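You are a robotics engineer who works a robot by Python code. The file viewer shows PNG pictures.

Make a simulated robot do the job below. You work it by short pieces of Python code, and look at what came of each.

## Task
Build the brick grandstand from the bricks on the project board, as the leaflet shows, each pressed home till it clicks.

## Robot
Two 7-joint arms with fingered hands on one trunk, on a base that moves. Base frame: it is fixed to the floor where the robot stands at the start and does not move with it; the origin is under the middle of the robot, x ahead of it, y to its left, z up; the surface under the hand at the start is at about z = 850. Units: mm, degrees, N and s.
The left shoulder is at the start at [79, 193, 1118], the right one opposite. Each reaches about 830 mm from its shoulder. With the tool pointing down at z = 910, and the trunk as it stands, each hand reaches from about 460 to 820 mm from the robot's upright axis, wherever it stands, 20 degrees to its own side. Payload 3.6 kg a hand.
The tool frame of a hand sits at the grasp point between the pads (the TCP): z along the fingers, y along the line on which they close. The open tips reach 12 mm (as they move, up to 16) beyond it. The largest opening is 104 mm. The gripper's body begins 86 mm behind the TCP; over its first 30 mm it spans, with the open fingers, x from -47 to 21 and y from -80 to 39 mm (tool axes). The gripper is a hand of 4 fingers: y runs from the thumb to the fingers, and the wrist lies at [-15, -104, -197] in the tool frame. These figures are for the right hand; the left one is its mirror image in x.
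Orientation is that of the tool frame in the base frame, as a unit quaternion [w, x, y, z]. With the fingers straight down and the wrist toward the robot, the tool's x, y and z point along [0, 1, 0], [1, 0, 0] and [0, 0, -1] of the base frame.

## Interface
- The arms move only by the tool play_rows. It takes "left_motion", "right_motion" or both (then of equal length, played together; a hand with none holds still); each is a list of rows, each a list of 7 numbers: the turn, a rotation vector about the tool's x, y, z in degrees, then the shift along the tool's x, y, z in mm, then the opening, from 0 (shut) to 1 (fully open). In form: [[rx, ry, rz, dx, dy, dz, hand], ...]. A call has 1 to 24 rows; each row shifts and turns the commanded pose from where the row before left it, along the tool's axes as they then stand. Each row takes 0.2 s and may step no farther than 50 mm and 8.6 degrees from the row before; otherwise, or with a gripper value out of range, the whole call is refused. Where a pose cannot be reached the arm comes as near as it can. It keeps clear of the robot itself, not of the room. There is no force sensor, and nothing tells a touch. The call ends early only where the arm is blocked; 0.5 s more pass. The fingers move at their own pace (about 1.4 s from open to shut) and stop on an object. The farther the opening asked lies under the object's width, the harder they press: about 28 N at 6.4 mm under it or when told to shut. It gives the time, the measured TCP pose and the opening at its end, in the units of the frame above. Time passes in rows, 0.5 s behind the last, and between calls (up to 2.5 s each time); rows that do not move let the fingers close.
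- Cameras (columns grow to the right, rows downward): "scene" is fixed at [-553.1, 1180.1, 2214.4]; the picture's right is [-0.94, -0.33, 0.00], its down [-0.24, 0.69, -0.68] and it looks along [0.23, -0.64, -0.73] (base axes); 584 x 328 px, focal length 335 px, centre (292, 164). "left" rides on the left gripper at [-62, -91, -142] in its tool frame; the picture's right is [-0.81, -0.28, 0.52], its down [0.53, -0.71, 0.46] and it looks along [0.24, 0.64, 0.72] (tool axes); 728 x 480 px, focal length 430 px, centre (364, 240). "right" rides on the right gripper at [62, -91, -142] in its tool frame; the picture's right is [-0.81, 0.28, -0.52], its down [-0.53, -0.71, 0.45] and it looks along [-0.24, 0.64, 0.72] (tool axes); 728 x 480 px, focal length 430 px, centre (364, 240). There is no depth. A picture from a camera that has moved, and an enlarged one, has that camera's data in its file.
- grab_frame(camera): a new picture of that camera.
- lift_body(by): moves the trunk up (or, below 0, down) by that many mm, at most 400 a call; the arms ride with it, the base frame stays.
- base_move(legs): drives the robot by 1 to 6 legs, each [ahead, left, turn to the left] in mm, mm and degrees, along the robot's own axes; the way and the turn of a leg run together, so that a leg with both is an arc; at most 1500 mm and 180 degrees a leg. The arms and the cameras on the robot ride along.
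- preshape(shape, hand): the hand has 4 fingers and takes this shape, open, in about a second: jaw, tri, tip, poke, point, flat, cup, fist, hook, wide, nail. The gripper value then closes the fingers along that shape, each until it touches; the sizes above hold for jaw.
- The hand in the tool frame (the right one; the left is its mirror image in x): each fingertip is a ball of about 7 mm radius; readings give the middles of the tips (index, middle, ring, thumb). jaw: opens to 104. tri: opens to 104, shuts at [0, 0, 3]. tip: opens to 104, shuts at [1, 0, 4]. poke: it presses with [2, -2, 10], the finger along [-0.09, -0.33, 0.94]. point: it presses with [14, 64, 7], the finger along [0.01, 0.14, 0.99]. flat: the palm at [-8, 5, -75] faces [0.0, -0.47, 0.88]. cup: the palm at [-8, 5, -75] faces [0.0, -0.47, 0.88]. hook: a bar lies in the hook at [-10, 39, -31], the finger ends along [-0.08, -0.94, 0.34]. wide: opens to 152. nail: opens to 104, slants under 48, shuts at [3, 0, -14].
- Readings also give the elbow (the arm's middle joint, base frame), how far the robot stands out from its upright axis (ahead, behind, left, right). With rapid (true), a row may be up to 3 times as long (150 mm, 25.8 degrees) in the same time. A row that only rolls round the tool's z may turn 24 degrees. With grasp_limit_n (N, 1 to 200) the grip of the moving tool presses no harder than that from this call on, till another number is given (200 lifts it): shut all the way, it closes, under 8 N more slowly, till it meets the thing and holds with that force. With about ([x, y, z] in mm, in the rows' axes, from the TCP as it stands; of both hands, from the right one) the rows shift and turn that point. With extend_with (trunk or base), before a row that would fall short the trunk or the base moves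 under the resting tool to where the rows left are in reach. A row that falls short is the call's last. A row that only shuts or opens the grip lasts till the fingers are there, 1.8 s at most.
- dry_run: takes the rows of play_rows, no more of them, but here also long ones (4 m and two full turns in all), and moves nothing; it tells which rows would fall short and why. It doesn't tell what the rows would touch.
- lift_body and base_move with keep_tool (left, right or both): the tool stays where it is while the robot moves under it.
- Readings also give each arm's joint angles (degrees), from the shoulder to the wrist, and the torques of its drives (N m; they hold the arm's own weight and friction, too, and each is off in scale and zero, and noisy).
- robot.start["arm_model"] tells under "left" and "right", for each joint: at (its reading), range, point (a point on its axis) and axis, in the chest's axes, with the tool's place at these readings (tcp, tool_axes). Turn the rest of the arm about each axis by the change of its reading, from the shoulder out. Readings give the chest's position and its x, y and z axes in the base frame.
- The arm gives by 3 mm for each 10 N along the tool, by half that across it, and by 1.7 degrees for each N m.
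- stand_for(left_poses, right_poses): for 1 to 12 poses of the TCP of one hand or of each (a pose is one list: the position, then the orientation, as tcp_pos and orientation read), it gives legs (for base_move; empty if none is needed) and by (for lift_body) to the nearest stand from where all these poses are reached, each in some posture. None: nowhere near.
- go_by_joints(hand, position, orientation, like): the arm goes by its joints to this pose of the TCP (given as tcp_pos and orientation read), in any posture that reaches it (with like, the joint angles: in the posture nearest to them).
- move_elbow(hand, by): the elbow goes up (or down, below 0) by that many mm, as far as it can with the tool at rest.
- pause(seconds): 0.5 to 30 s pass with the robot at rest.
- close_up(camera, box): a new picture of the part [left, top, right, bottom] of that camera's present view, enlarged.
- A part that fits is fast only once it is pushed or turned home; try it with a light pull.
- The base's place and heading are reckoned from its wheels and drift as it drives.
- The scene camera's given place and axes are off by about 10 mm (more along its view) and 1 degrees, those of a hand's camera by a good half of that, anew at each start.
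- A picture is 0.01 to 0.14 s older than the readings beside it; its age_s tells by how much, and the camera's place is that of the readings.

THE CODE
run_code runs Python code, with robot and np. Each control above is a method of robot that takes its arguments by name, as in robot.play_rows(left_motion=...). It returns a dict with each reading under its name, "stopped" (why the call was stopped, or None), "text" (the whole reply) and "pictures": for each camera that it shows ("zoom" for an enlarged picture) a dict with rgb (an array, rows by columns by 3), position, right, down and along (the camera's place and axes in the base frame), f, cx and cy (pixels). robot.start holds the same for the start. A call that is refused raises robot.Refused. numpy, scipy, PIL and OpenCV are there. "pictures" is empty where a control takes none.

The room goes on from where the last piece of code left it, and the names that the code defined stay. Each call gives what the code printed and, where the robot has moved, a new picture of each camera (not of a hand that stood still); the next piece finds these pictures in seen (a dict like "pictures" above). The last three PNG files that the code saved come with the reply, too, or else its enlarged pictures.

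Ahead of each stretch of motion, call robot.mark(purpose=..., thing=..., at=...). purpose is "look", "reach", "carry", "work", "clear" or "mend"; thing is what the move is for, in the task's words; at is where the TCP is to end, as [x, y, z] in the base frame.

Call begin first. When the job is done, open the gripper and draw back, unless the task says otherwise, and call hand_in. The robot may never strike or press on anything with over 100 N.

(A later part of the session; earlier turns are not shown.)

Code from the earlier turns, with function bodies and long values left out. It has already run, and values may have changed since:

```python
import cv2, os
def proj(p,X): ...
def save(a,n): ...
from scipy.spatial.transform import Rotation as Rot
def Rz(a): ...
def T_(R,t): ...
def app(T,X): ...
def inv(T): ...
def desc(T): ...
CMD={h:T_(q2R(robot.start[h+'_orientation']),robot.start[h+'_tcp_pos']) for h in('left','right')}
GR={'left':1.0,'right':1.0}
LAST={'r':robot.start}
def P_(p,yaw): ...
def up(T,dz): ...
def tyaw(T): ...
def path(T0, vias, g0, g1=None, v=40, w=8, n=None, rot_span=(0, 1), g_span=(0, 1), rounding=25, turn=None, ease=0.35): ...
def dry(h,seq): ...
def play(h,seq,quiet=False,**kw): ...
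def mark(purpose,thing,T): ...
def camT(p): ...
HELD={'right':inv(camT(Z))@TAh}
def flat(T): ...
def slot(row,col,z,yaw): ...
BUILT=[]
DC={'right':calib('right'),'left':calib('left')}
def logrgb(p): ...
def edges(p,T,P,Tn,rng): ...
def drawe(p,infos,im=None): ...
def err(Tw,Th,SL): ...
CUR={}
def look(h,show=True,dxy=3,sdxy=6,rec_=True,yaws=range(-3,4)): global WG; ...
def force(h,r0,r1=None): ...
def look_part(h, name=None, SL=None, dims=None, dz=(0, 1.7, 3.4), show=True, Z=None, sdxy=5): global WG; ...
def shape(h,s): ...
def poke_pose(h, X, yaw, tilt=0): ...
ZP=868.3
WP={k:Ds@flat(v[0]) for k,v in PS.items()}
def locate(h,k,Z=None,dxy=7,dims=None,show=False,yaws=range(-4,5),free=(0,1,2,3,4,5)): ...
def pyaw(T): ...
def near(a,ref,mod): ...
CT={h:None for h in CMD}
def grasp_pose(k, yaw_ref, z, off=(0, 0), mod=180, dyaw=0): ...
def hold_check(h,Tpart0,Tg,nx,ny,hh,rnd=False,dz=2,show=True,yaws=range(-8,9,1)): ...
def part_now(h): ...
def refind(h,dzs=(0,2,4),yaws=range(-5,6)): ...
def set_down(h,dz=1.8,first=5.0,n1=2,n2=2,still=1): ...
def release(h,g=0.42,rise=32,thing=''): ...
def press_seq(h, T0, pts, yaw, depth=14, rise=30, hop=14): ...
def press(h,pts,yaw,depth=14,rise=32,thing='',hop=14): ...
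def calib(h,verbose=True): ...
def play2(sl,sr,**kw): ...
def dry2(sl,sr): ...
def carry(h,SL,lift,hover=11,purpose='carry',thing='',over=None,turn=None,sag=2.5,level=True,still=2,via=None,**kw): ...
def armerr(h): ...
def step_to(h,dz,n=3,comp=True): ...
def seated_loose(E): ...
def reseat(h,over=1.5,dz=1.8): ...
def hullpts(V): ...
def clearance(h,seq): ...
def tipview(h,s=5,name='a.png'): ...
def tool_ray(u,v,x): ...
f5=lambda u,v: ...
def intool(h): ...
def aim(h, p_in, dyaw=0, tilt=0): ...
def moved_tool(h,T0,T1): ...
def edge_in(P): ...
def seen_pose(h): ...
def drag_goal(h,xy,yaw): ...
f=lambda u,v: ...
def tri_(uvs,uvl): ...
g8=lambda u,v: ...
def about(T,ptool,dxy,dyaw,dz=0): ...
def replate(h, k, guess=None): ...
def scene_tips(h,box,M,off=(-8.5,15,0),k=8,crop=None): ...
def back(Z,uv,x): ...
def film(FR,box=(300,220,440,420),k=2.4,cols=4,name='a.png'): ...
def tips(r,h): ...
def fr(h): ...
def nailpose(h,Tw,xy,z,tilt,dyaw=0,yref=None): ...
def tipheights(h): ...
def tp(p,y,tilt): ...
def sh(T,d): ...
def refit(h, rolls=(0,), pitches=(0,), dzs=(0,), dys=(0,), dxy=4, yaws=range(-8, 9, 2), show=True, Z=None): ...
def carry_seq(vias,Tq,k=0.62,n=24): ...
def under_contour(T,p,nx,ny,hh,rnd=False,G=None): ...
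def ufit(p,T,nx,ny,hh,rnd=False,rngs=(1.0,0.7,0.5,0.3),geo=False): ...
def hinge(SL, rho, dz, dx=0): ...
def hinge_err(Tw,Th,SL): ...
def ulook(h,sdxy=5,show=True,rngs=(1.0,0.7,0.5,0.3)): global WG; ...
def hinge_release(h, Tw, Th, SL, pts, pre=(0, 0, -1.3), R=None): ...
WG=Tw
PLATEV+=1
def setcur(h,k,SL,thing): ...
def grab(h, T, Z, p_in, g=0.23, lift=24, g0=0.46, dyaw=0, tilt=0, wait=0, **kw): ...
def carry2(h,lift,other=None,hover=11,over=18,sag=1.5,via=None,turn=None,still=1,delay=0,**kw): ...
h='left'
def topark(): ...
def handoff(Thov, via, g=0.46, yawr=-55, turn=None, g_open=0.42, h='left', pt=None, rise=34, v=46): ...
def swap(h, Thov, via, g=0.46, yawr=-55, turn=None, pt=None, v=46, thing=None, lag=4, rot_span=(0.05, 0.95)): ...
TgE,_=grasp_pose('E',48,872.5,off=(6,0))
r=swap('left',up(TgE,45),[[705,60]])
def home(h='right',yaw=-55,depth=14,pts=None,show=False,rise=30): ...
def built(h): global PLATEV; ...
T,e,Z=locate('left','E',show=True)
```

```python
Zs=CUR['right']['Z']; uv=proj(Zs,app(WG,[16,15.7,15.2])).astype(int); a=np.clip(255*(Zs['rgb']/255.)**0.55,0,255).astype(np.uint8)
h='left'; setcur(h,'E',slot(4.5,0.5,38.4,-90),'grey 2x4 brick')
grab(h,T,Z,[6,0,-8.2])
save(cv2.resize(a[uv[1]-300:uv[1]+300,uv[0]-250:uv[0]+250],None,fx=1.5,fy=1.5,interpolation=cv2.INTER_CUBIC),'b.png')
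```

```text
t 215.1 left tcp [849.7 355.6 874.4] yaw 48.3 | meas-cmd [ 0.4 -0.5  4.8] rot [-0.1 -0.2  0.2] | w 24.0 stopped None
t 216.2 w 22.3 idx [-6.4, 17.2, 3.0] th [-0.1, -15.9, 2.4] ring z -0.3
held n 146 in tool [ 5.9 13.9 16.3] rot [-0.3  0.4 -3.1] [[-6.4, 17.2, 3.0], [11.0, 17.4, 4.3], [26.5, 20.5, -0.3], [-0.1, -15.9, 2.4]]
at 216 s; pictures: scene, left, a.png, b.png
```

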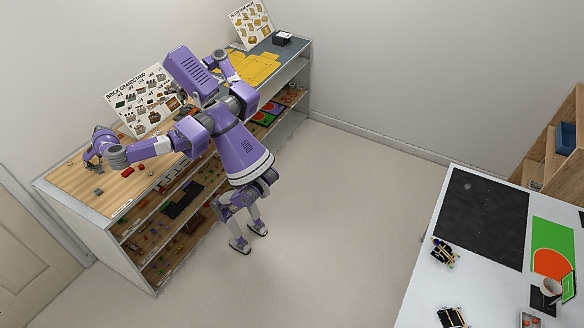

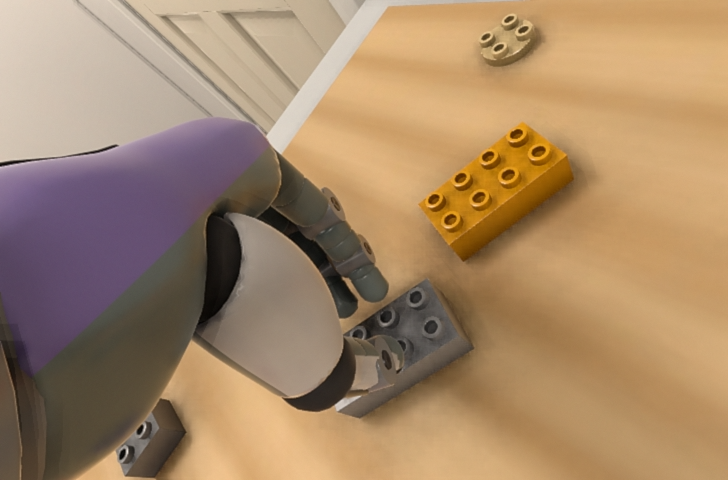

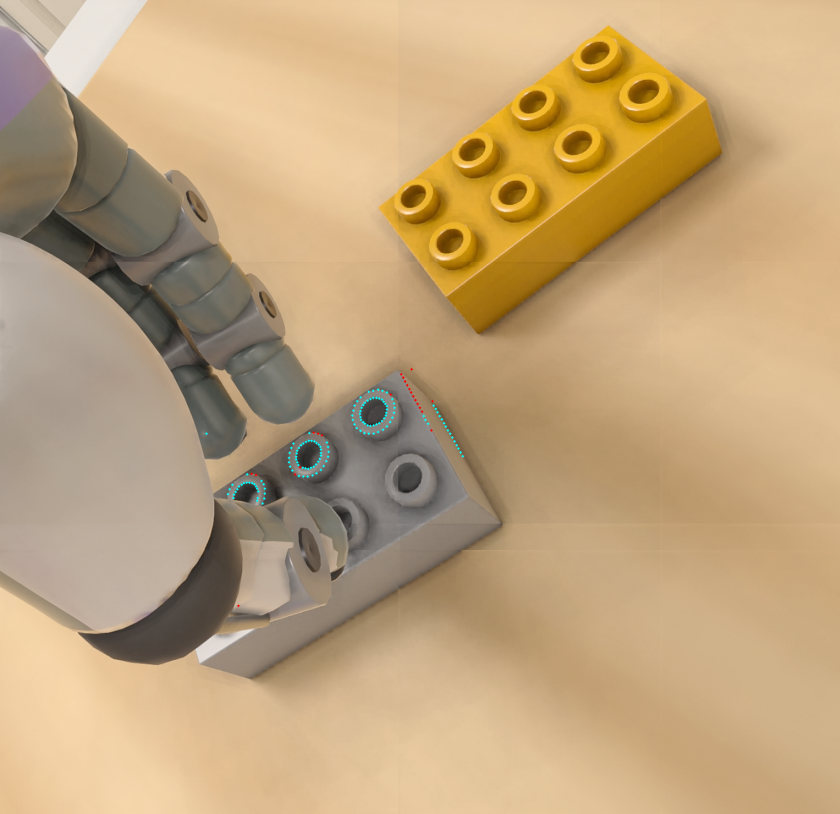

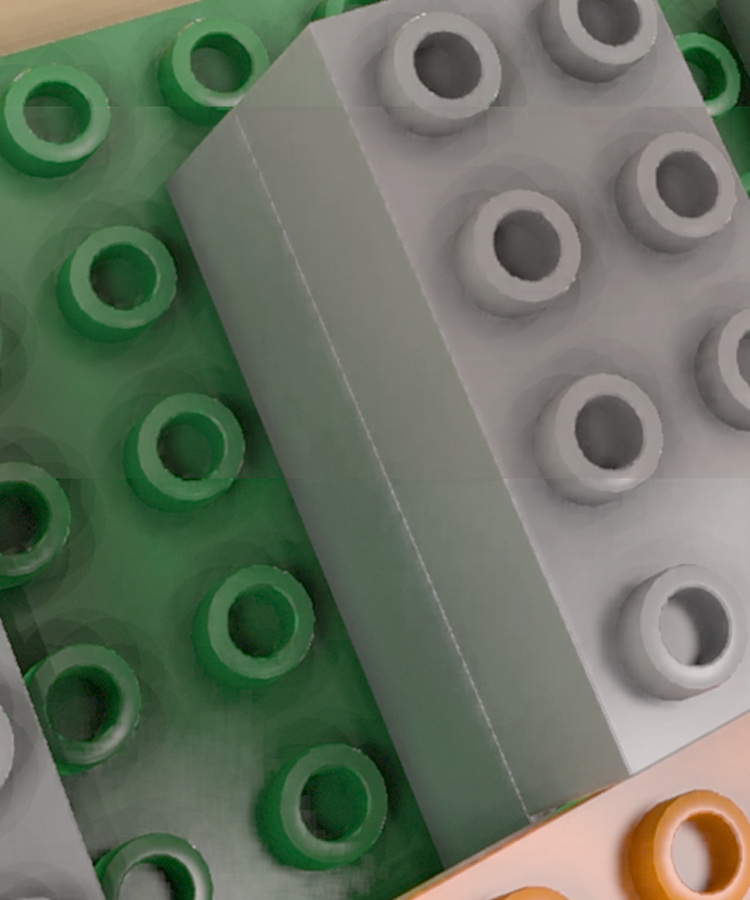

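```python
h='left'; T,e,Z=locate(h,'E',show=False,yaws=range(-8,9)); print(armerr(h)); assert e['n']>300
def grab(h,T,Z,p_in,g=0.23,lift=24,g0=0.46,dyaw=0,tilt=0,wait=0,purpose='reach',**kw):
    # T: the part as just seen in Z. Down on it, close, lift.
    c=CUR[h]; Tl=flat(T); Tt=camT(Z)@inv(CT[h]@DC[h]); Tl=T_(Rz(near(pyaw(Tl),tyaw(Tt),90 if c['ny']==2 else 180)),Tl[:3,3]); HELD[h]=inv(camT(Z))@Tl
    T0=CMD[h]; Tg=aim(h,p_in,dyaw,tilt); H_=T0[2,3]-Tg[2,3]; Ta=up(Tg,min(26,H_-3))
    if GR[h]<0.4: seq=[(T0,g0)]+path(T0,[Ta[:3,3],Tg],g0,n=4,rot_span=(0,0.6),rounding=8)
    else: seq=path(T0,[Ta[:3,3],Tg],GR[h],g0,n=6 if H_>35 else 4,g_span=(0,0.5),rot_span=(0,0.6),rounding=8)
    seq+=[(Tg,g0),(Tg,g)]+[(Tg,g)]*(1+wait)
    t=dry(h,seq)['text']
    if not t.startswith('every'): print(t); return None
    mark(purpose,c['thing'],Tg); r=play(h,seq,**kw); moved_tool(h,T0,Tg); c['I0']=intool(h).copy(); c['I0'][2,3]=max(c['I0'][2,3],-9.2)
    mark('carry',c['thing'],up(Tg,lift)); r=play(h,path(Tg,[up(Tg,lift)],g,n=3),quiet=True); print(tips(r,h))
    Tp0=Tg@c['I0']; return hold_check(h,Tp0,Tg,c['nx'],c['ny'],c['h'],c['rnd'])
grab(h,T,Z,[6,0,-12.0],purpose='mend')
```

```text
E pos [845.15 358.58 881.23] yaw 51.16 tilt(x,y) [ 0.42 -0.26] studs 3 edges 365 moved [-2.7 -0.4  0.1]
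[0.65276425 0.59344686 3.77966019]
t 218.9 left tcp [848.6 355.7 871.2] yaw 50.7 | meas-cmd [-0.4  1.4  6.3] rot [ 0.  -0.3 -0.3] | w 26.6 stopped None
t 220.0 w 23.6 idx [-6.0, 18.4, 3.6] th [-0.4, -17.8, 3.5] ring z 1.2
held n 309 in tool [ 6.2 -0.3 -8.6] rot [ 1.6  0.5 -3.6] [[-6.0, 18.4, 3.6], [11.5, 18.4, 3.4], [28.1, 17.4, 1.2], [-0.4, -17.8, 3.5]]
at 220 s; pictures: scene, left, a.png
```

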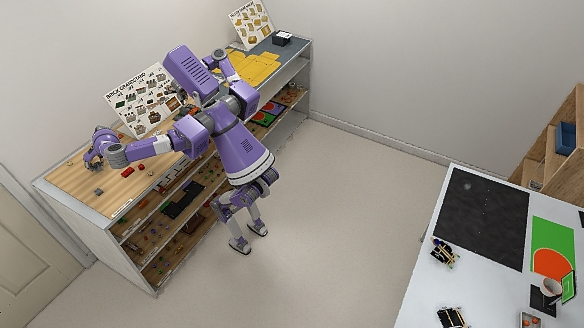

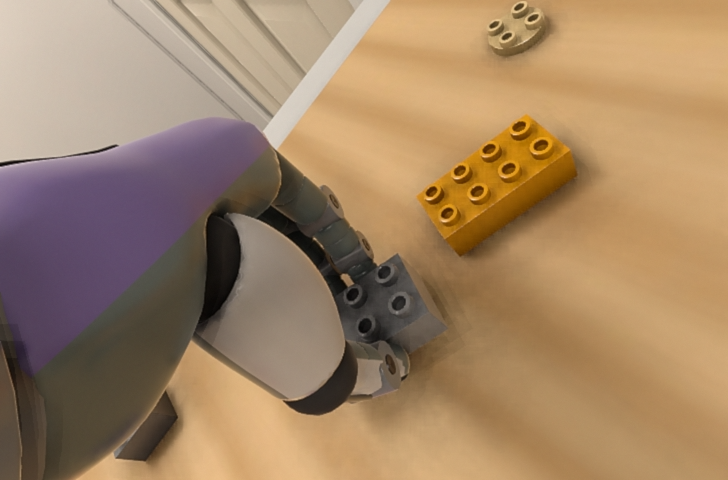

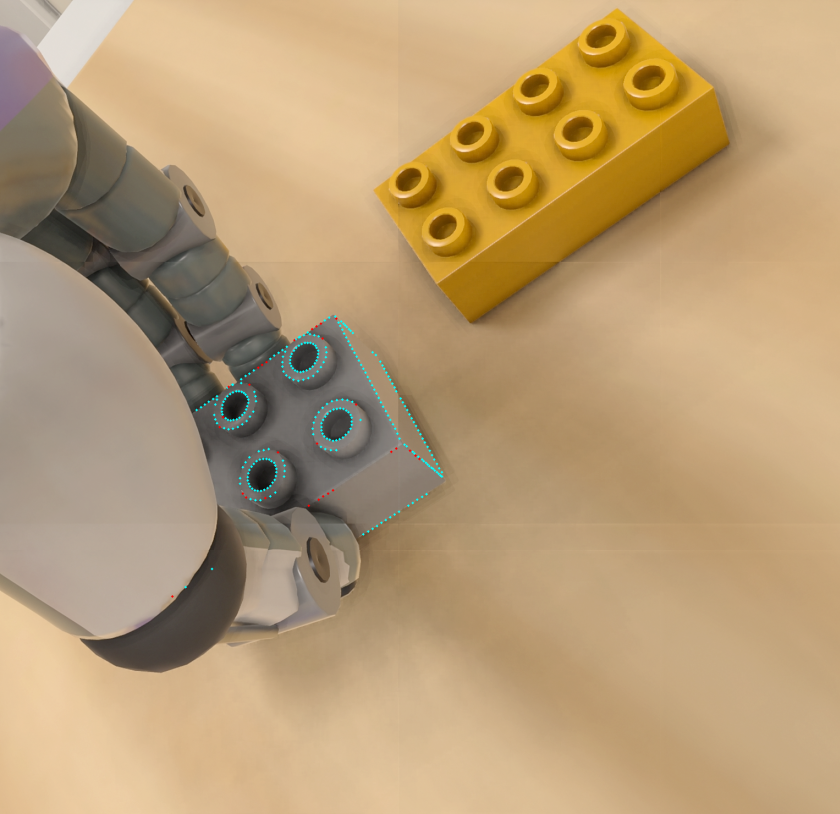

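```python
h='left'
r=carry2(h,14,other=topark(),via=[[740,150],[690,20]],w=8.4,rot_span=(0.08,0.9))
if r: refind(h); Tw,Th=look(h,dxy=0)
```

```text
24 rows, goal [ 654.4 -147.1  898.1] yaw -99.1 leaflet 63 wall 195
t 225.0 left tcp [ 653.  -146.6  913.2] yaw -98.8 | meas-cmd [-1.4  0.5  2.6] rot [0.1 0.2 0.2] | w 22.8 stopped None
t 225.0 right tcp [ 593.7 -410.5  959.3] yaw -55.1 | meas-cmd [ 3.7 -0.5 -0.7] rot [ 0.   0.4 -0.1] | w 0.0 stopped None
refind n 375 d [-0.13  0.69 -0.47] rot [-0.32 -0.59 -1.63] in tool [ 6.8 -0.4 -8.2]
plate pos [ 639.64 -210.68  868.29] yaw -5.50 tilt(x,y) [ 0.04 -0.01] 36 0.09 | held n 374 slip d [0. 0. 0.] rot [ 0.    0.01 -0.  ]
   ERR d [ 0.74  1.7  14.79] rot [-0.55  0.44 -1.39] | torq [15.94, 0.19, 7.11, -0.49, 0.18, 0.73, 0.01]
at 225 s; pictures: scene, right, left, a.png
```

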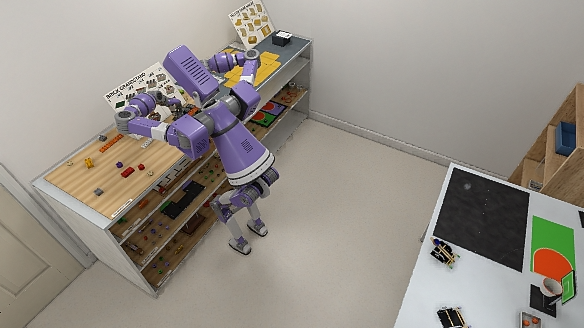

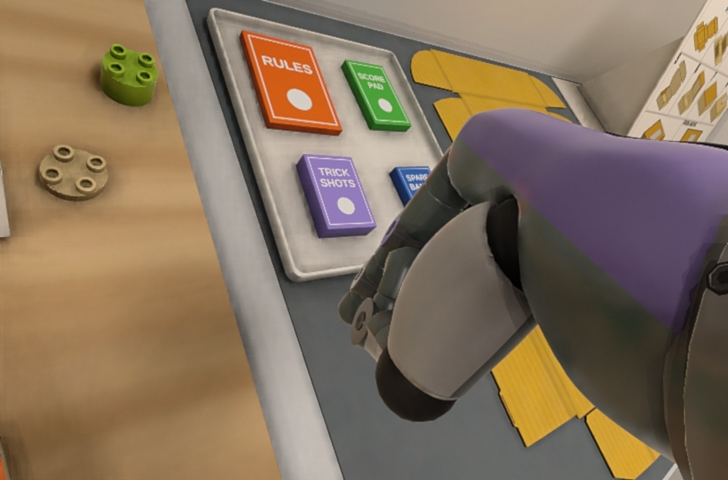

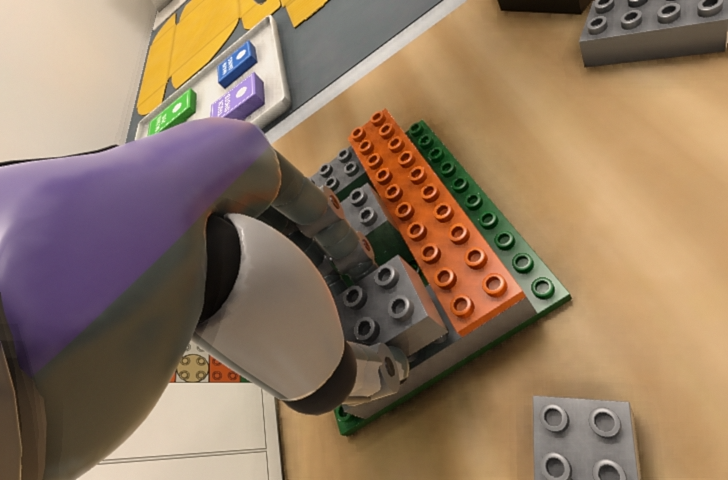

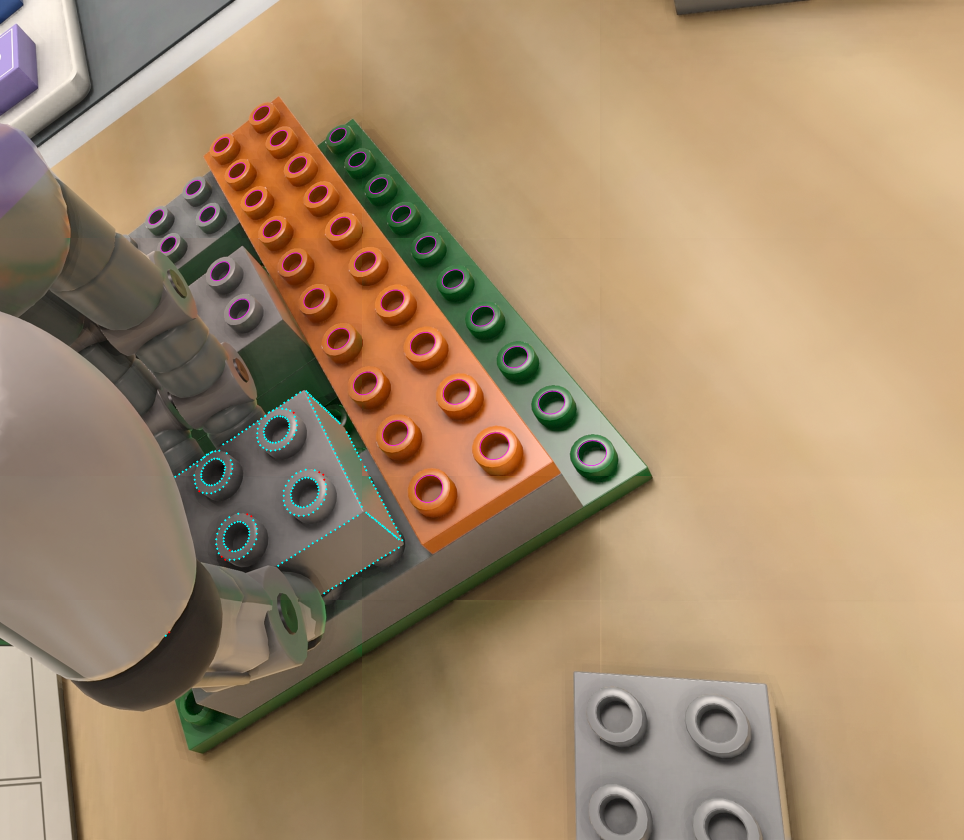

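```python
def bottom_err(h):
    c=CUR[h]; E=err(WG,c['Th'],c['SL']); return app(E,[0,0,-c['h']-4])+[0,0,c['h']+4]
step_to(h,7.0,comp=False); Tw,Th=look(h,dxy=0,show=False); print(bottom_err(h).round(2))
if CUR[h]['e']['n']>250 and np.abs(bottom_err(h)[:2]).max()<2:
    set_down(h,first=5.5); Tw,Th=look(h,dxy=2,show=False); print(bottom_err(h).round(2))
```

```text
arm err [-0.   0.6  2.7] k 0
t 225.9 left tcp [ 654.2 -148.2  905.7] yaw -97.6 | meas-cmd [0.6 0.6 3. ] rot [-0.3  0.1  0.1] | w 22.8 stopped None
plate pos [ 638.33 -212.19  868.65] yaw -5.53 tilt(x,y) [ 0.03 -0.04] 36 0.07 | held n 376 slip d [-0.02 -0.01  0.03] rot [0.05 0.01 0.03]
   ERR d [ 1.95 -0.02  7.25] rot [-0.28 -0.15 -0.14] | torq [15.75, 0.04, 6.74, -0.39, 0.14, 0.77, 0.03]
[ 2.01 -0.13  7.25]
at 226 s; pictures: scene, left, _.png
```

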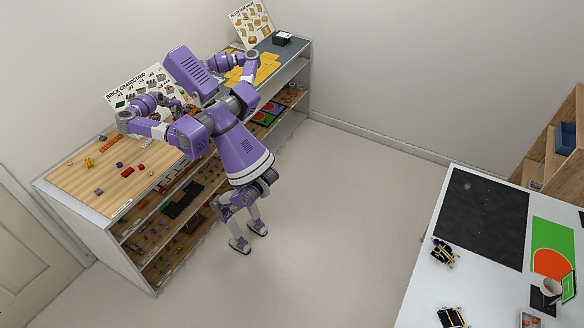

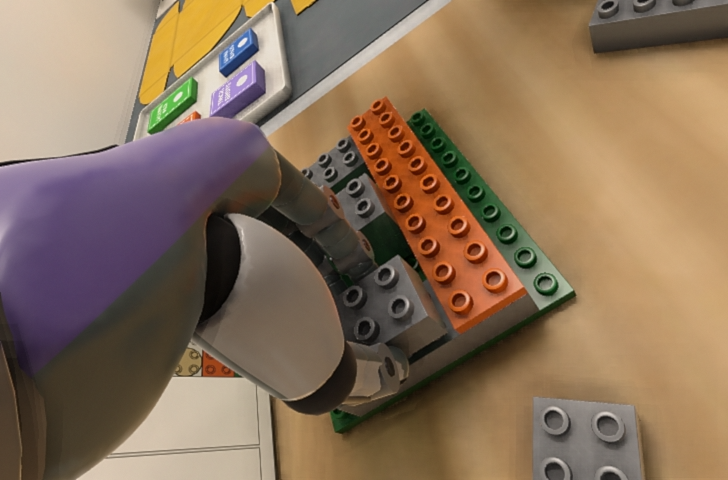

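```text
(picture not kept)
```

```python
set_down(h,first=5.2); Tw,Th=look(h,dxy=2,show=False); print(bottom_err(h).round(2))
```

```text
t 227.2 left tcp [ 651.1 -148.5  899.4] yaw -97.7 | meas-cmd [-0.5  0.1  2.1] rot [-0.1 -0.1 -0.2] | w 23.6 stopped None
plate pos [ 639.15 -211.74  869.22] yaw -5.22 tilt(x,y) [ 0.01 -0.09] 36 0.07 | held n 370 slip d [-0.19  0.35  1.67] rot [ 0.05 -0.09  0.31]
   ERR d [-0.16 -0.    3.53] rot [ 0.06 -0.02 -0.06] | torq [14.7, -0.34, 6.42, -0.66, 0.2, 0.56, -0.04]
[-0.15  0.02  3.53]
at 227 s; pictures: scene, left, _.png
```

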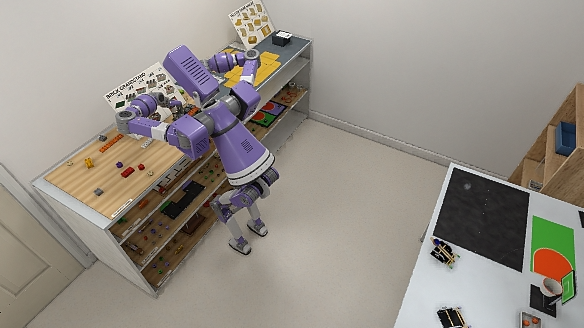

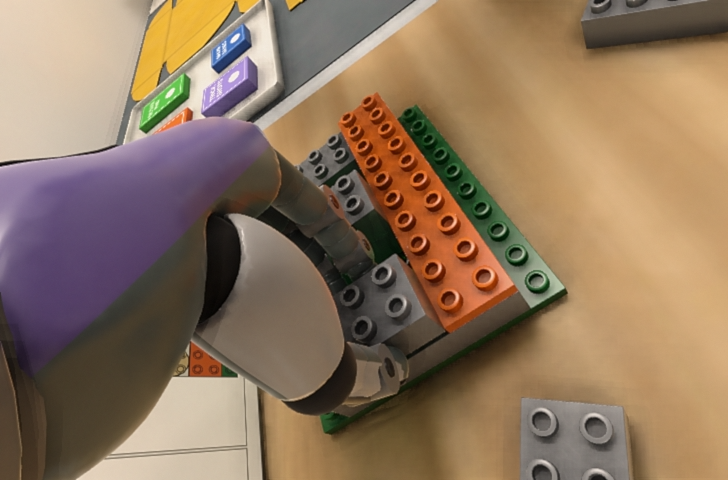

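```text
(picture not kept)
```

```python
release('left',thing='grey 2x4 brick')
print(desc(WP['W']))
TW=P_([715,75,935],-3)
r=swap('left',TW,[[690,0]],thing='white 2x10 plate',lag=5)
if r:
    Tw,T=look_part('right',dz=(2.5,3.5),show=False); E=err(Tw,T,CUR['right']['SL'])
    if np.abs(E[:2,3]).max()<0.5 and E[2,3]<3.9 and home(show=True): built('right')
```

```text
pos [727.01  55.69 868.3 ] yaw -2.66 tilt(x,y) [ 0. -0.]
14 15 leaflet 69 wall 254 | leaflet 89 wall 278
t 232.7 left tcp [713.   75.3 938.4] yaw -3.0 | meas-cmd [-2.   0.3  3.4] rot [-0.2 -0.2  0. ] | w 46.7 stopped None
t 232.7 right tcp [ 659.5 -153.8  944.6] yaw -55.1 | meas-cmd [-0.1 -2.2  1.6] rot [-0.   0.5 -0.1] | w 0.0 stopped None
plate pos [ 635.47 -210.26  868.06] yaw -5.62 tilt(x,y) [-0.02 -0.03] 15 0.12 | part n 592  ERR d [-0.13  0.13  3.68] rot [-0.11 -0.36  0.1 ]
t 234.6 right tcp [ 659.2 -153.2  913.1] yaw -55.2 | meas-cmd [ 2.8 -2.9 14.1] rot [-0.  -0.7 -0.2] | w 0.0 stopped None
F [ 2.  -5.5 26.5] [3.0, -3.9, 0.7]
plate pos [ 637.65 -215.48  867.74] yaw -6.79 tilt(x,y) [ 0.01 -0.05] 10 0.14 | part n 552  ERR d [-0.06  2.43  1.55] rot [-6.17 -0.14  0.09]
NOT seated
at 236 s; pictures: scene, right, left, _.png, a.png
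```

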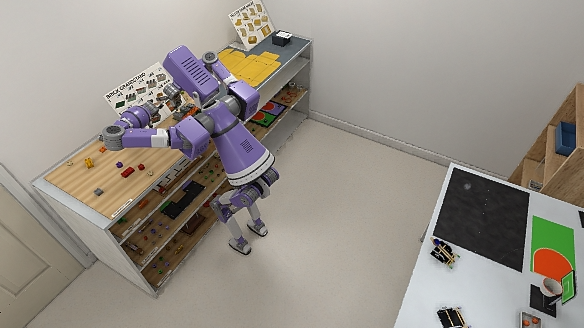

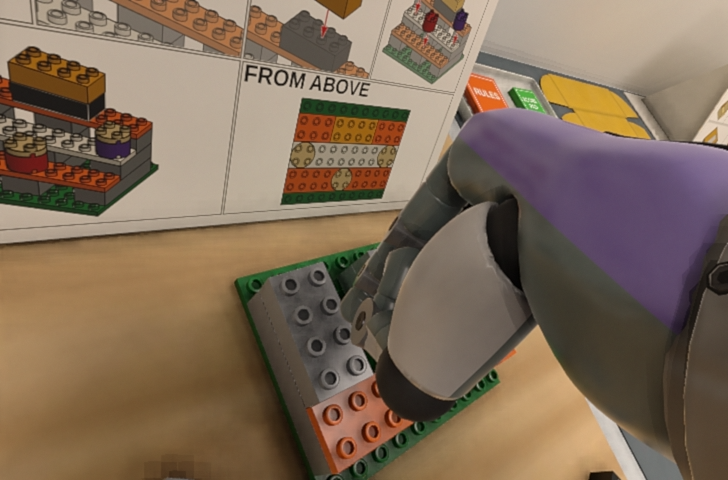

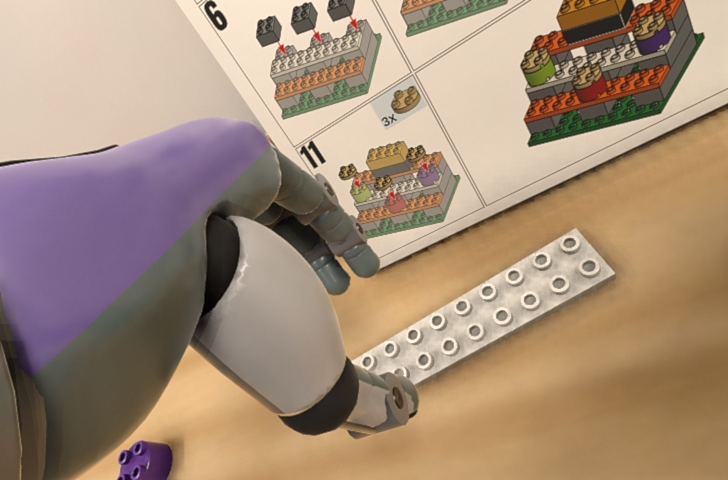

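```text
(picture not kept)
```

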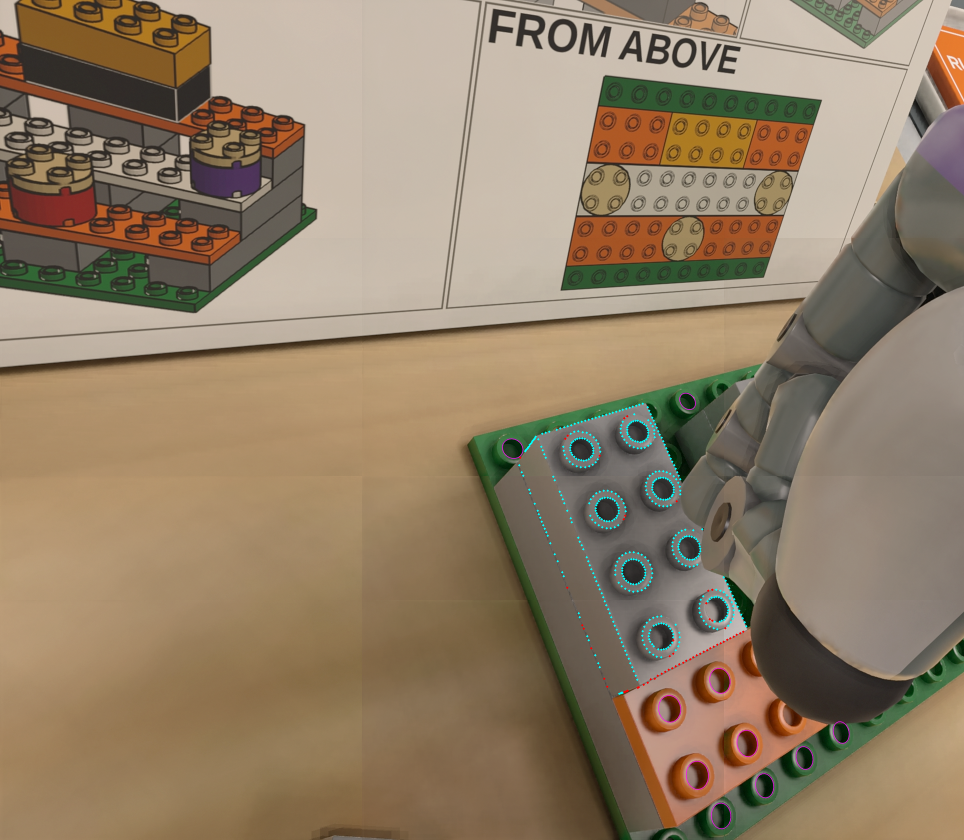

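```python
def press_seq(h,T0,pts,yaw,depth=14,rise=30,hop=14,slide=0.27):
    seq=[]; W=flat(WG); W[2,3]=ZP
    for i,X in enumerate(pts):
        Tp=poke_pose(h,app(W,X)+[0,0,2.85],yaw); Ta=up(Tp,7)
        if i==0: vias=[up(Tp,max(12,min(22,T0[2,3]-Tp[2,3]-3)))[:3,3],Ta]
        else: vias=[np.r_[Tl[:2,3],Tp[2,3]+hop+4],up(Tp,hop+4)[:3,3],Ta]
        seq+=path(T0,vias,1.0,v=22,rounding=10)
        d=depth[i] if np.ndim(depth) else depth; n=int(np.ceil((d+7)/5.5))
        at=lambda z: sh(up(Tp,-z),Tp[:3,1]*slide*max(0,z+1))
        seq+=[(at(-7+(d+7)*(k+1)/n),1.0) for k in range(n)]+[(at(d),1.0)]
        T0=at(d); Tl=Tp
        if i<len(pts)-1: seq+=[(at(d/2),1.0),(at(-1),1.0)]; T0=at(-1)
    return seq,T0,Tp
def press(h,pts,yaw,depth=14,rise=32,thing='',hop=14,slide=0.27,purpose='work'):
    r0=LAST['r']; seq,T1,Tp=press_seq(h,CMD[h],pts,yaw,depth,hop=hop,slide=slide)
    t=dry(h,seq)['text']
    if not t.startswith('every'): print(t); return None
    mark(purpose,thing,Tp); r=play(h,seq); print('F',force(h,r0).round(1),r[h+'_fingertips'][0])
    Tu=up(Tp,rise); mark('clear',thing,Tu)
    return play(h,path(T1,[up(Tp,1)[:3,3],Tu],1.0,v=22,rounding=2),quiet=True)
h='right'; c=CUR[h]
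ok=home(pts=[c['SL'][:3,3]+[0,-3.5,1.5]],depth=13,show=True)
```

```text
t 237.3 right tcp [ 661.9 -165.7  916.4] yaw -55.3 | meas-cmd [ 0.3 -3.2 14.9] rot [-0.2 -0.7 -0.3] | w 0.0 stopped None
F [-4.  -9.3 29.5] [3.3, -3.9, 1.0]
plate pos [ 638.01 -215.14  868.72] yaw -6.72 tilt(x,y) [ 0.01 -0.11] 15 0.15 | part n 534  ERR d [-0.03  0.13  0.08] rot [-0.11 -0.14  0.1 ]
seated
at 238 s; pictures: scene, right, a.png
```

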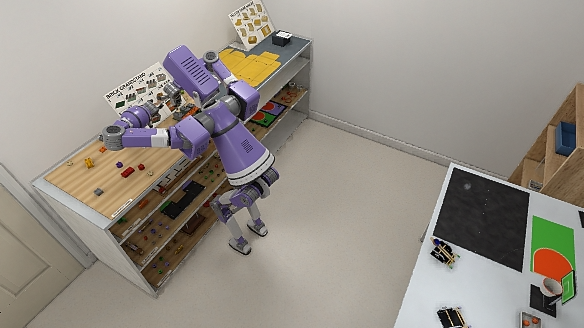

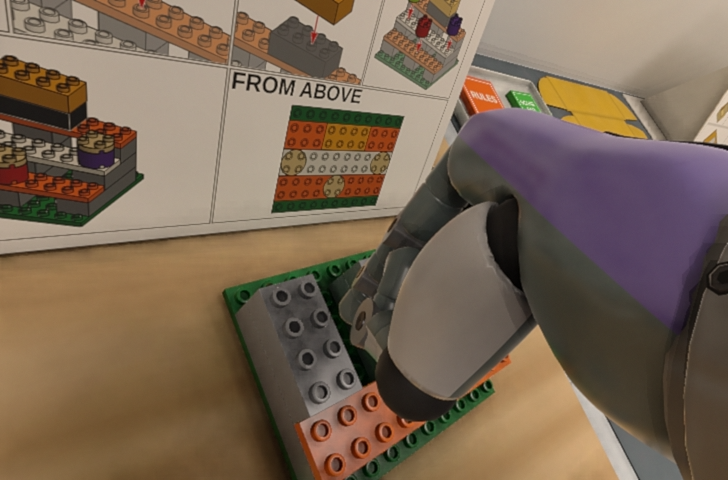

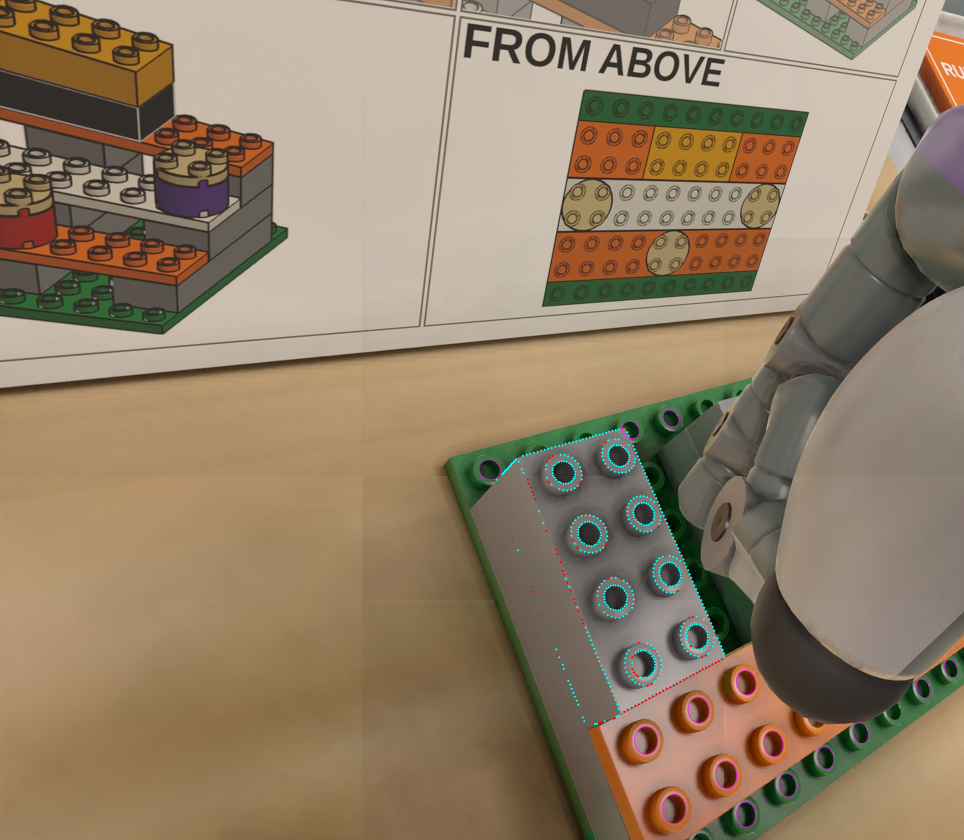

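```python
built('right'); h='right'
TgD,_=grasp_pose('D',-145,872.5,off=(-7,0)); Th_=up(TgD,45)
seq=path(CMD[h],[[570,-200,945],Th_],GR[h],v=45,w=8.4); t=dry(h,seq+[(TgD,1)])['text']; print(len(seq),t[:300]); assert t.startswith('every')
mark('reach','grey 2x4 brick',TgD); play(h,seq); shape(h,'jaw')
T,e,Z=locate(h,'D',show=True); print(armerr(h))
```

```text
11 every row is in reach
right fingertips at the last pose, as now bent (base frame): [[456.0, -221.0, 871.0], [454.0, -209.0, 921.0], [447.0, -195.0, 930.0], [462.0, -222.0, 915.0]]
t 240.8 right tcp [ 457.1 -219.2  919.8] yaw -145.0 | meas-cmd [ 1.8 -0.3  2.3] rot [-0.2  0.1  0. ] | w 0.0 stopped None
jaw 93.4 [[5.3, 50.5, 5.3], [-10.6, 52.1, 4.2], [-28.0, 49.9, 2.7], [0.1, -56.1, 2.4]] None
D pos [ 450.39 -213.21  880.49] yaw 35.02 tilt(x,y) [ 0.04 -0.05] studs 6 edges 423 moved [-0.9 -0.  -0.6]
[0.57895796 0.611946   1.69493565]
at 242 s; pictures: scene, right, b.png
```

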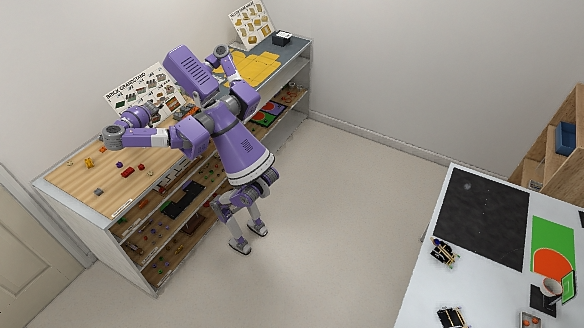

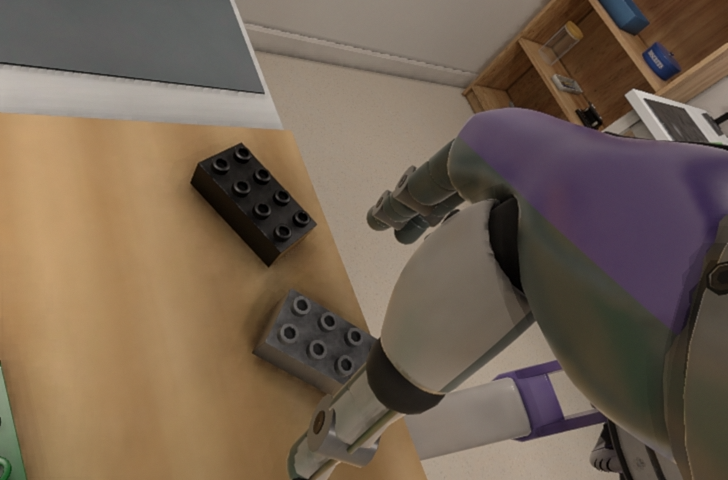

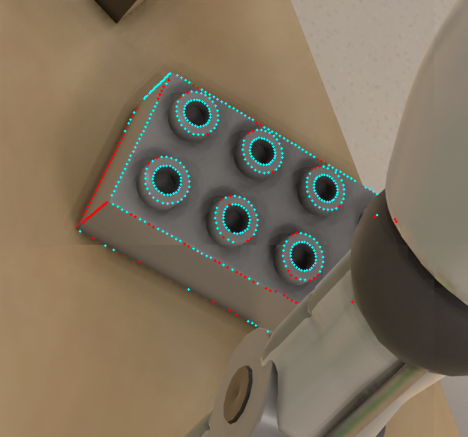

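```python
setcur(h,'D',slot(4.5,8.5,38.4,-90),'grey 2x4 brick')
grab(h,T,Z,[-7,0,-11.5])
```

```text
t 244.8 right tcp [ 456.2 -221.1  870.5] yaw -145.4 | meas-cmd [ 1.2 -1.   2.4] rot [-0.1  0.2 -0.2] | w 28.3 stopped None
t 245.9 w 26.3 idx [5.6, 18.8, 3.7] th [0.1, -22.6, 3.1] ring z 0.1
held n 338 in tool [ -6.7  -2.9 -10.4] rot [-0.4  0.2  2.6] [[5.6, 18.8, 3.7], [-11.1, 18.9, 4.2], [-28.8, 18.9, 0.1], [0.1, -22.6, 3.1]]
at 246 s; pictures: scene, right, a.png
```

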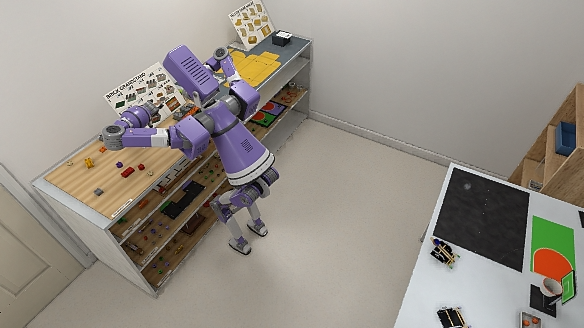

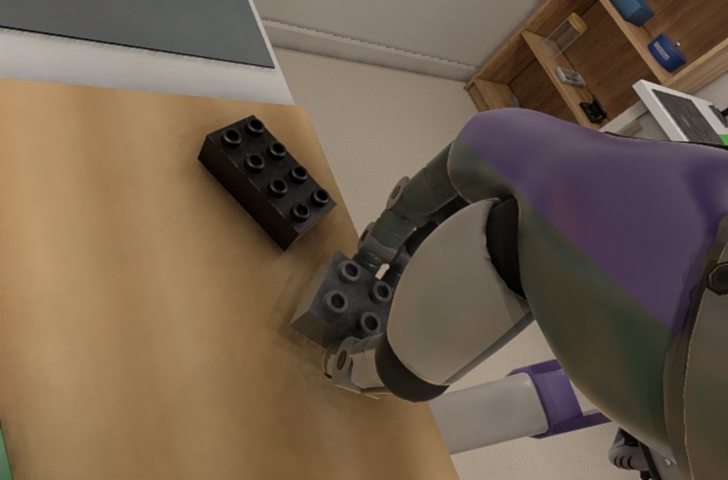

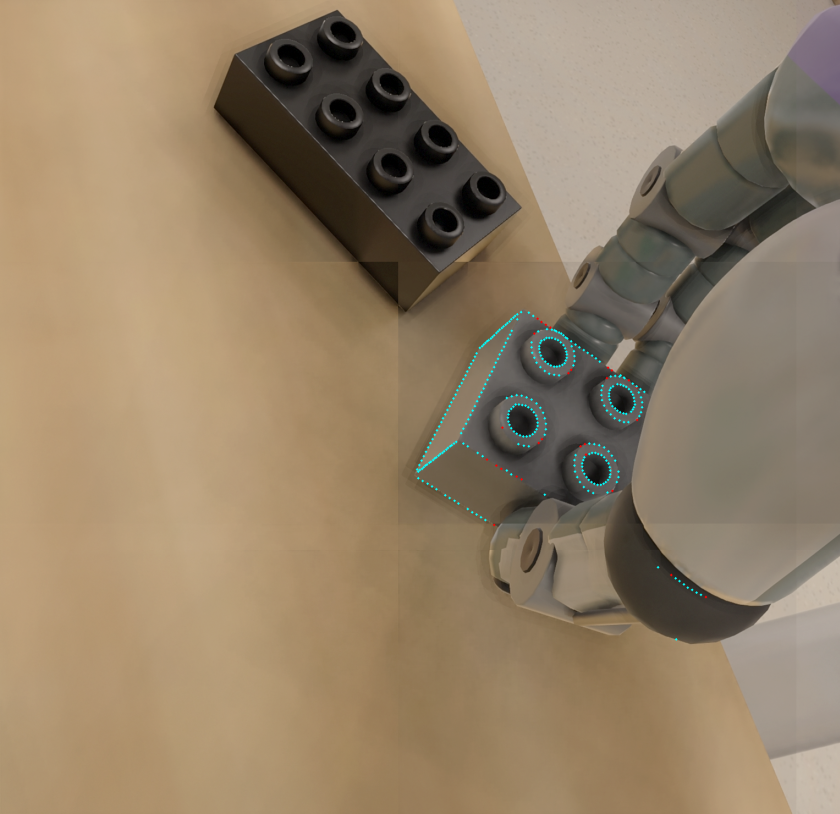

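```python
r=carry2(h,30,w=8.4)
if r:
    refind(h); Tw,Th=look(h,dxy=0)
```

```text
11 rows, goal [ 652.9 -283.9  896.2] yaw -94.1 leaflet 70 wall 224
t 248.6 right tcp [ 653.5 -284.5  910.2] yaw -94.1 | meas-cmd [ 0.6 -0.6  1.5] rot [ 0.  -0.1 -0. ] | w 24.0 stopped None
refind n 340 d [-0.01  0.33 -0.63] rot [-1.07  0.14 -0.35] in tool [-6.4 -2.9 -9.8]
plate pos [ 638.67 -215.65  869.2 ] yaw -6.84 tilt(x,y) [0.1  0.13] 16 0.08 | held n 343 slip d [ 0.02 -0.01 -0.02] rot [ 0.01  0.02 -0.01]
   ERR d [-0.31  1.59 13.53] rot [ 0.27  0.99 -0.36] | torq [15.49, -1.93, 4.49, -3.02, -0.63, 0.57, -0.13]
at 249 s; pictures: scene, right, a.png
```

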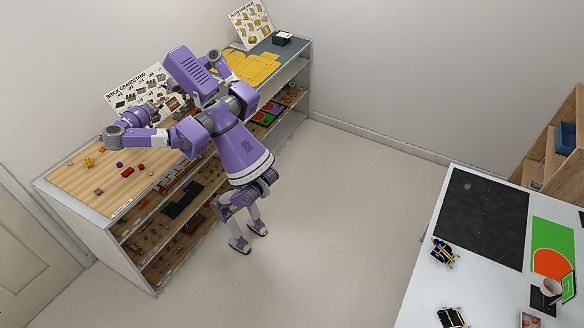

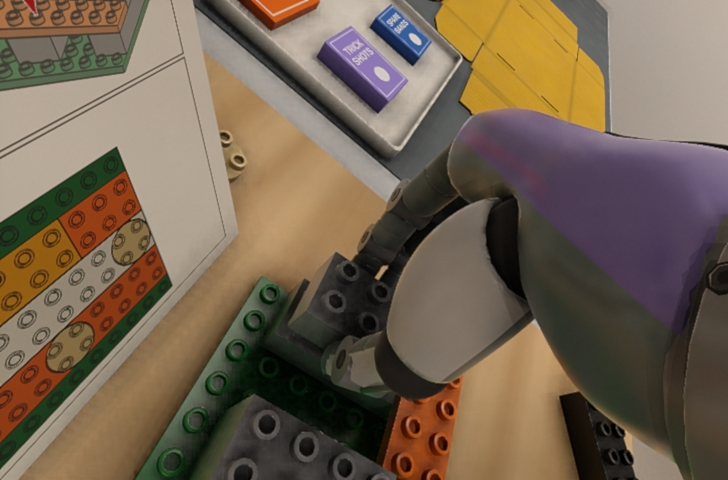

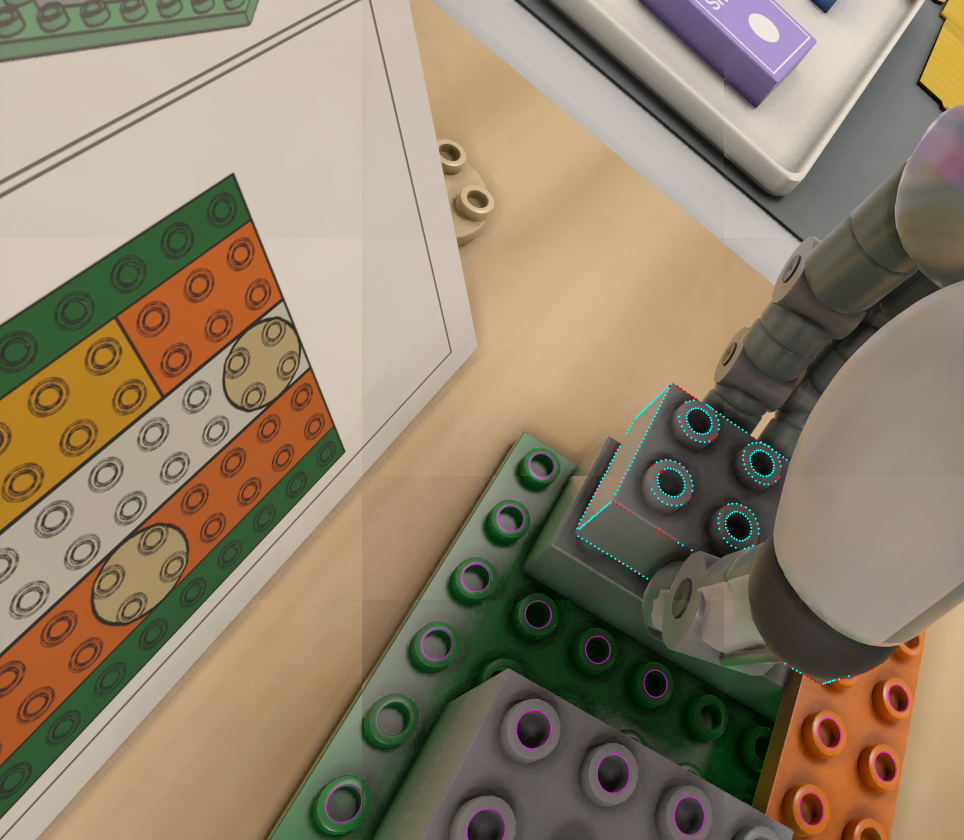

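```python
def settle(h,mid=7.2,first=5.3,nmin=200):
    step_to(h,mid,comp=False); look(h,dxy=0,show=False); b=bottom_err(h); print(b.round(2))
    if CUR[h]['e']['n']<nmin or np.abs(b[:2]).max()>3: return False
    set_down(h,first=first); look(h,dxy=2,show=True); b=bottom_err(h); print(b.round(2))
    return CUR[h]['e']['n']>=nmin and np.abs(b[:2]).max()<0.45 and b[2]<3.85
print(settle(h))
```

```text
arm err [0.4 0.3 2.1] k 0
t 249.7 right tcp [ 653.5 -285.3  904.5] yaw -93.7 | meas-cmd [0.3 0.3 2. ] rot [0.  0.3 0.1] | w 23.9 stopped None
plate pos [ 638.1  -215.81  868.19] yaw -6.74 tilt(x,y) [0.04 0.06] 15 0.13 | held n 344 slip d [-0.03  0.16  0.06] rot [ 0.39 -0.29 -0.95]
   ERR d [-0.24 -0.21  6.94] rot [-0.27 -0.04 -0.81] | torq [15.68, -1.98, 4.47, -2.93, -0.61, 0.55, -0.18]
[-0.22 -0.32  6.94]
t 251.2 right tcp [ 653.1 -285.6  901.5] yaw -93.2 | meas-cmd [-0.4 -0.3  4.1] rot [-0.1  0.3 -0.3] | w 24.8 stopped None
plate pos [ 639.27 -216.76  868.82] yaw -7.11 tilt(x,y) [0.04 0.03] 17 0.1 | held n 338 slip d [0.16 0.25 0.63] rot [-0.31  0.87 -0.01]
   ERR d [ 0.13 -0.13  3.52] rot [ 0.59  0.23 -0.04] | torq [14.23, -1.14, 3.69, -2.45, -0.28, 0.36, -0.23]
[0.04 0.1  3.52]
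True
at 251 s; pictures: scene, right, _.png, a.png
```

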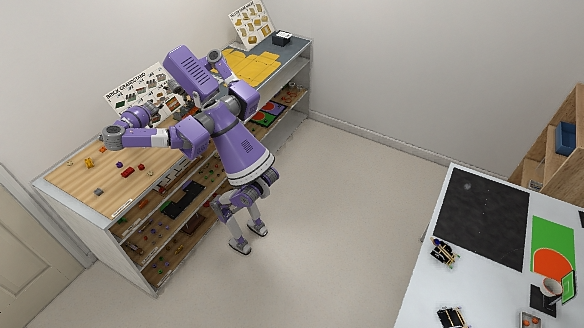

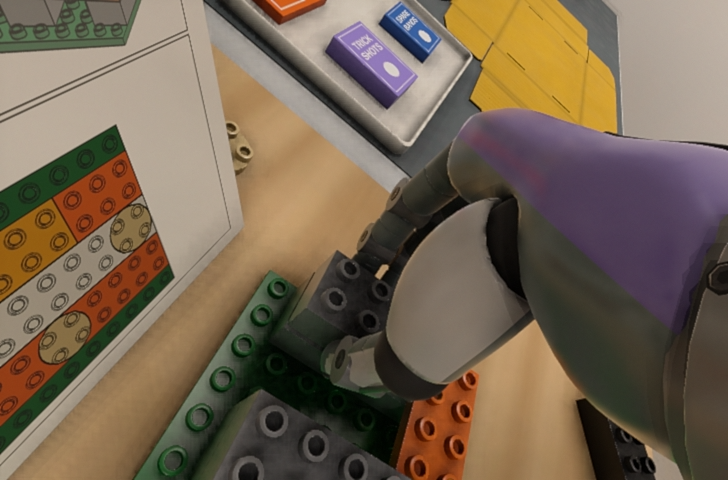

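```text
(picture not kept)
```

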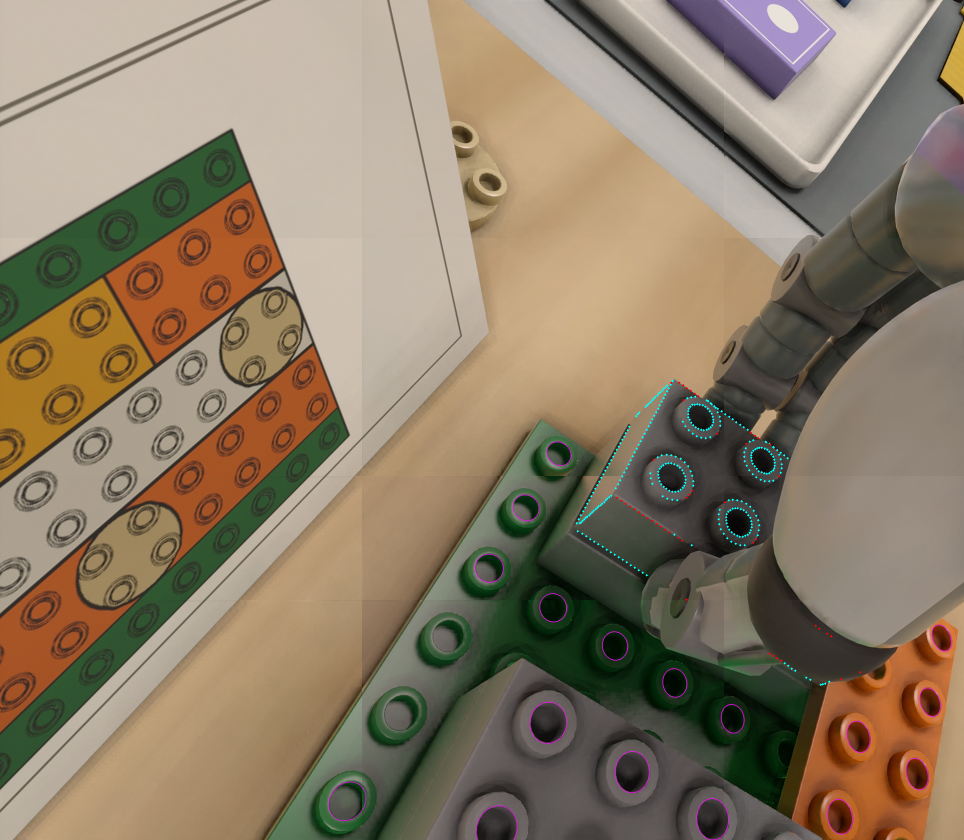

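```python
def home(h='right',yaw=-55,depth=13,pts=None,show=False,rise=30,slide=0.38,purpose='work'):
    c=CUR[h]; press(h,pts or [c['SL'][:3,3]],yaw,depth,thing=c['thing'],rise=rise,slide=slide,purpose=purpose)
    Tw,T=look_part(h,dz=(0,1.7,3.4),show=show); E=err(Tw,T,c['SL'])
    ok=abs(E[2,3])<0.35 and np.abs(E[:2,3]).max()<0.4 and np.degrees(Rot.from_matrix(E[:3,:3]).magnitude())<0.7
    print('seated' if ok else 'NOT seated'); return ok
release(h,thing='grey 2x4 brick',rise=38); shape(h,'poke')
Tw,T=look_part(h,dz=(2.5,3.5),show=False); E=err(Tw,T,CUR[h]['SL'])
if np.abs(E[:2,3]).max()<0.6 and E[2,3]<3.9 and home(yaw=-72,show=True): built(h)
```

```text
poke 0.0 [[0.9, 5.2, 4.4], [-9.8, -2.6, -41.7], [-25.0, -4.9, -52.8], [11.5, -0.3, -38.1]] None
plate pos [ 637.03 -215.91  868.51] yaw -7.11 tilt(x,y) [ 0.07 -0.01] 16 0.1 | part n 281  ERR d [0.66 1.32 6.  ] rot [ 2.37  0.47 -0.23]
at 255 s; pictures: scene, right, _.png
```

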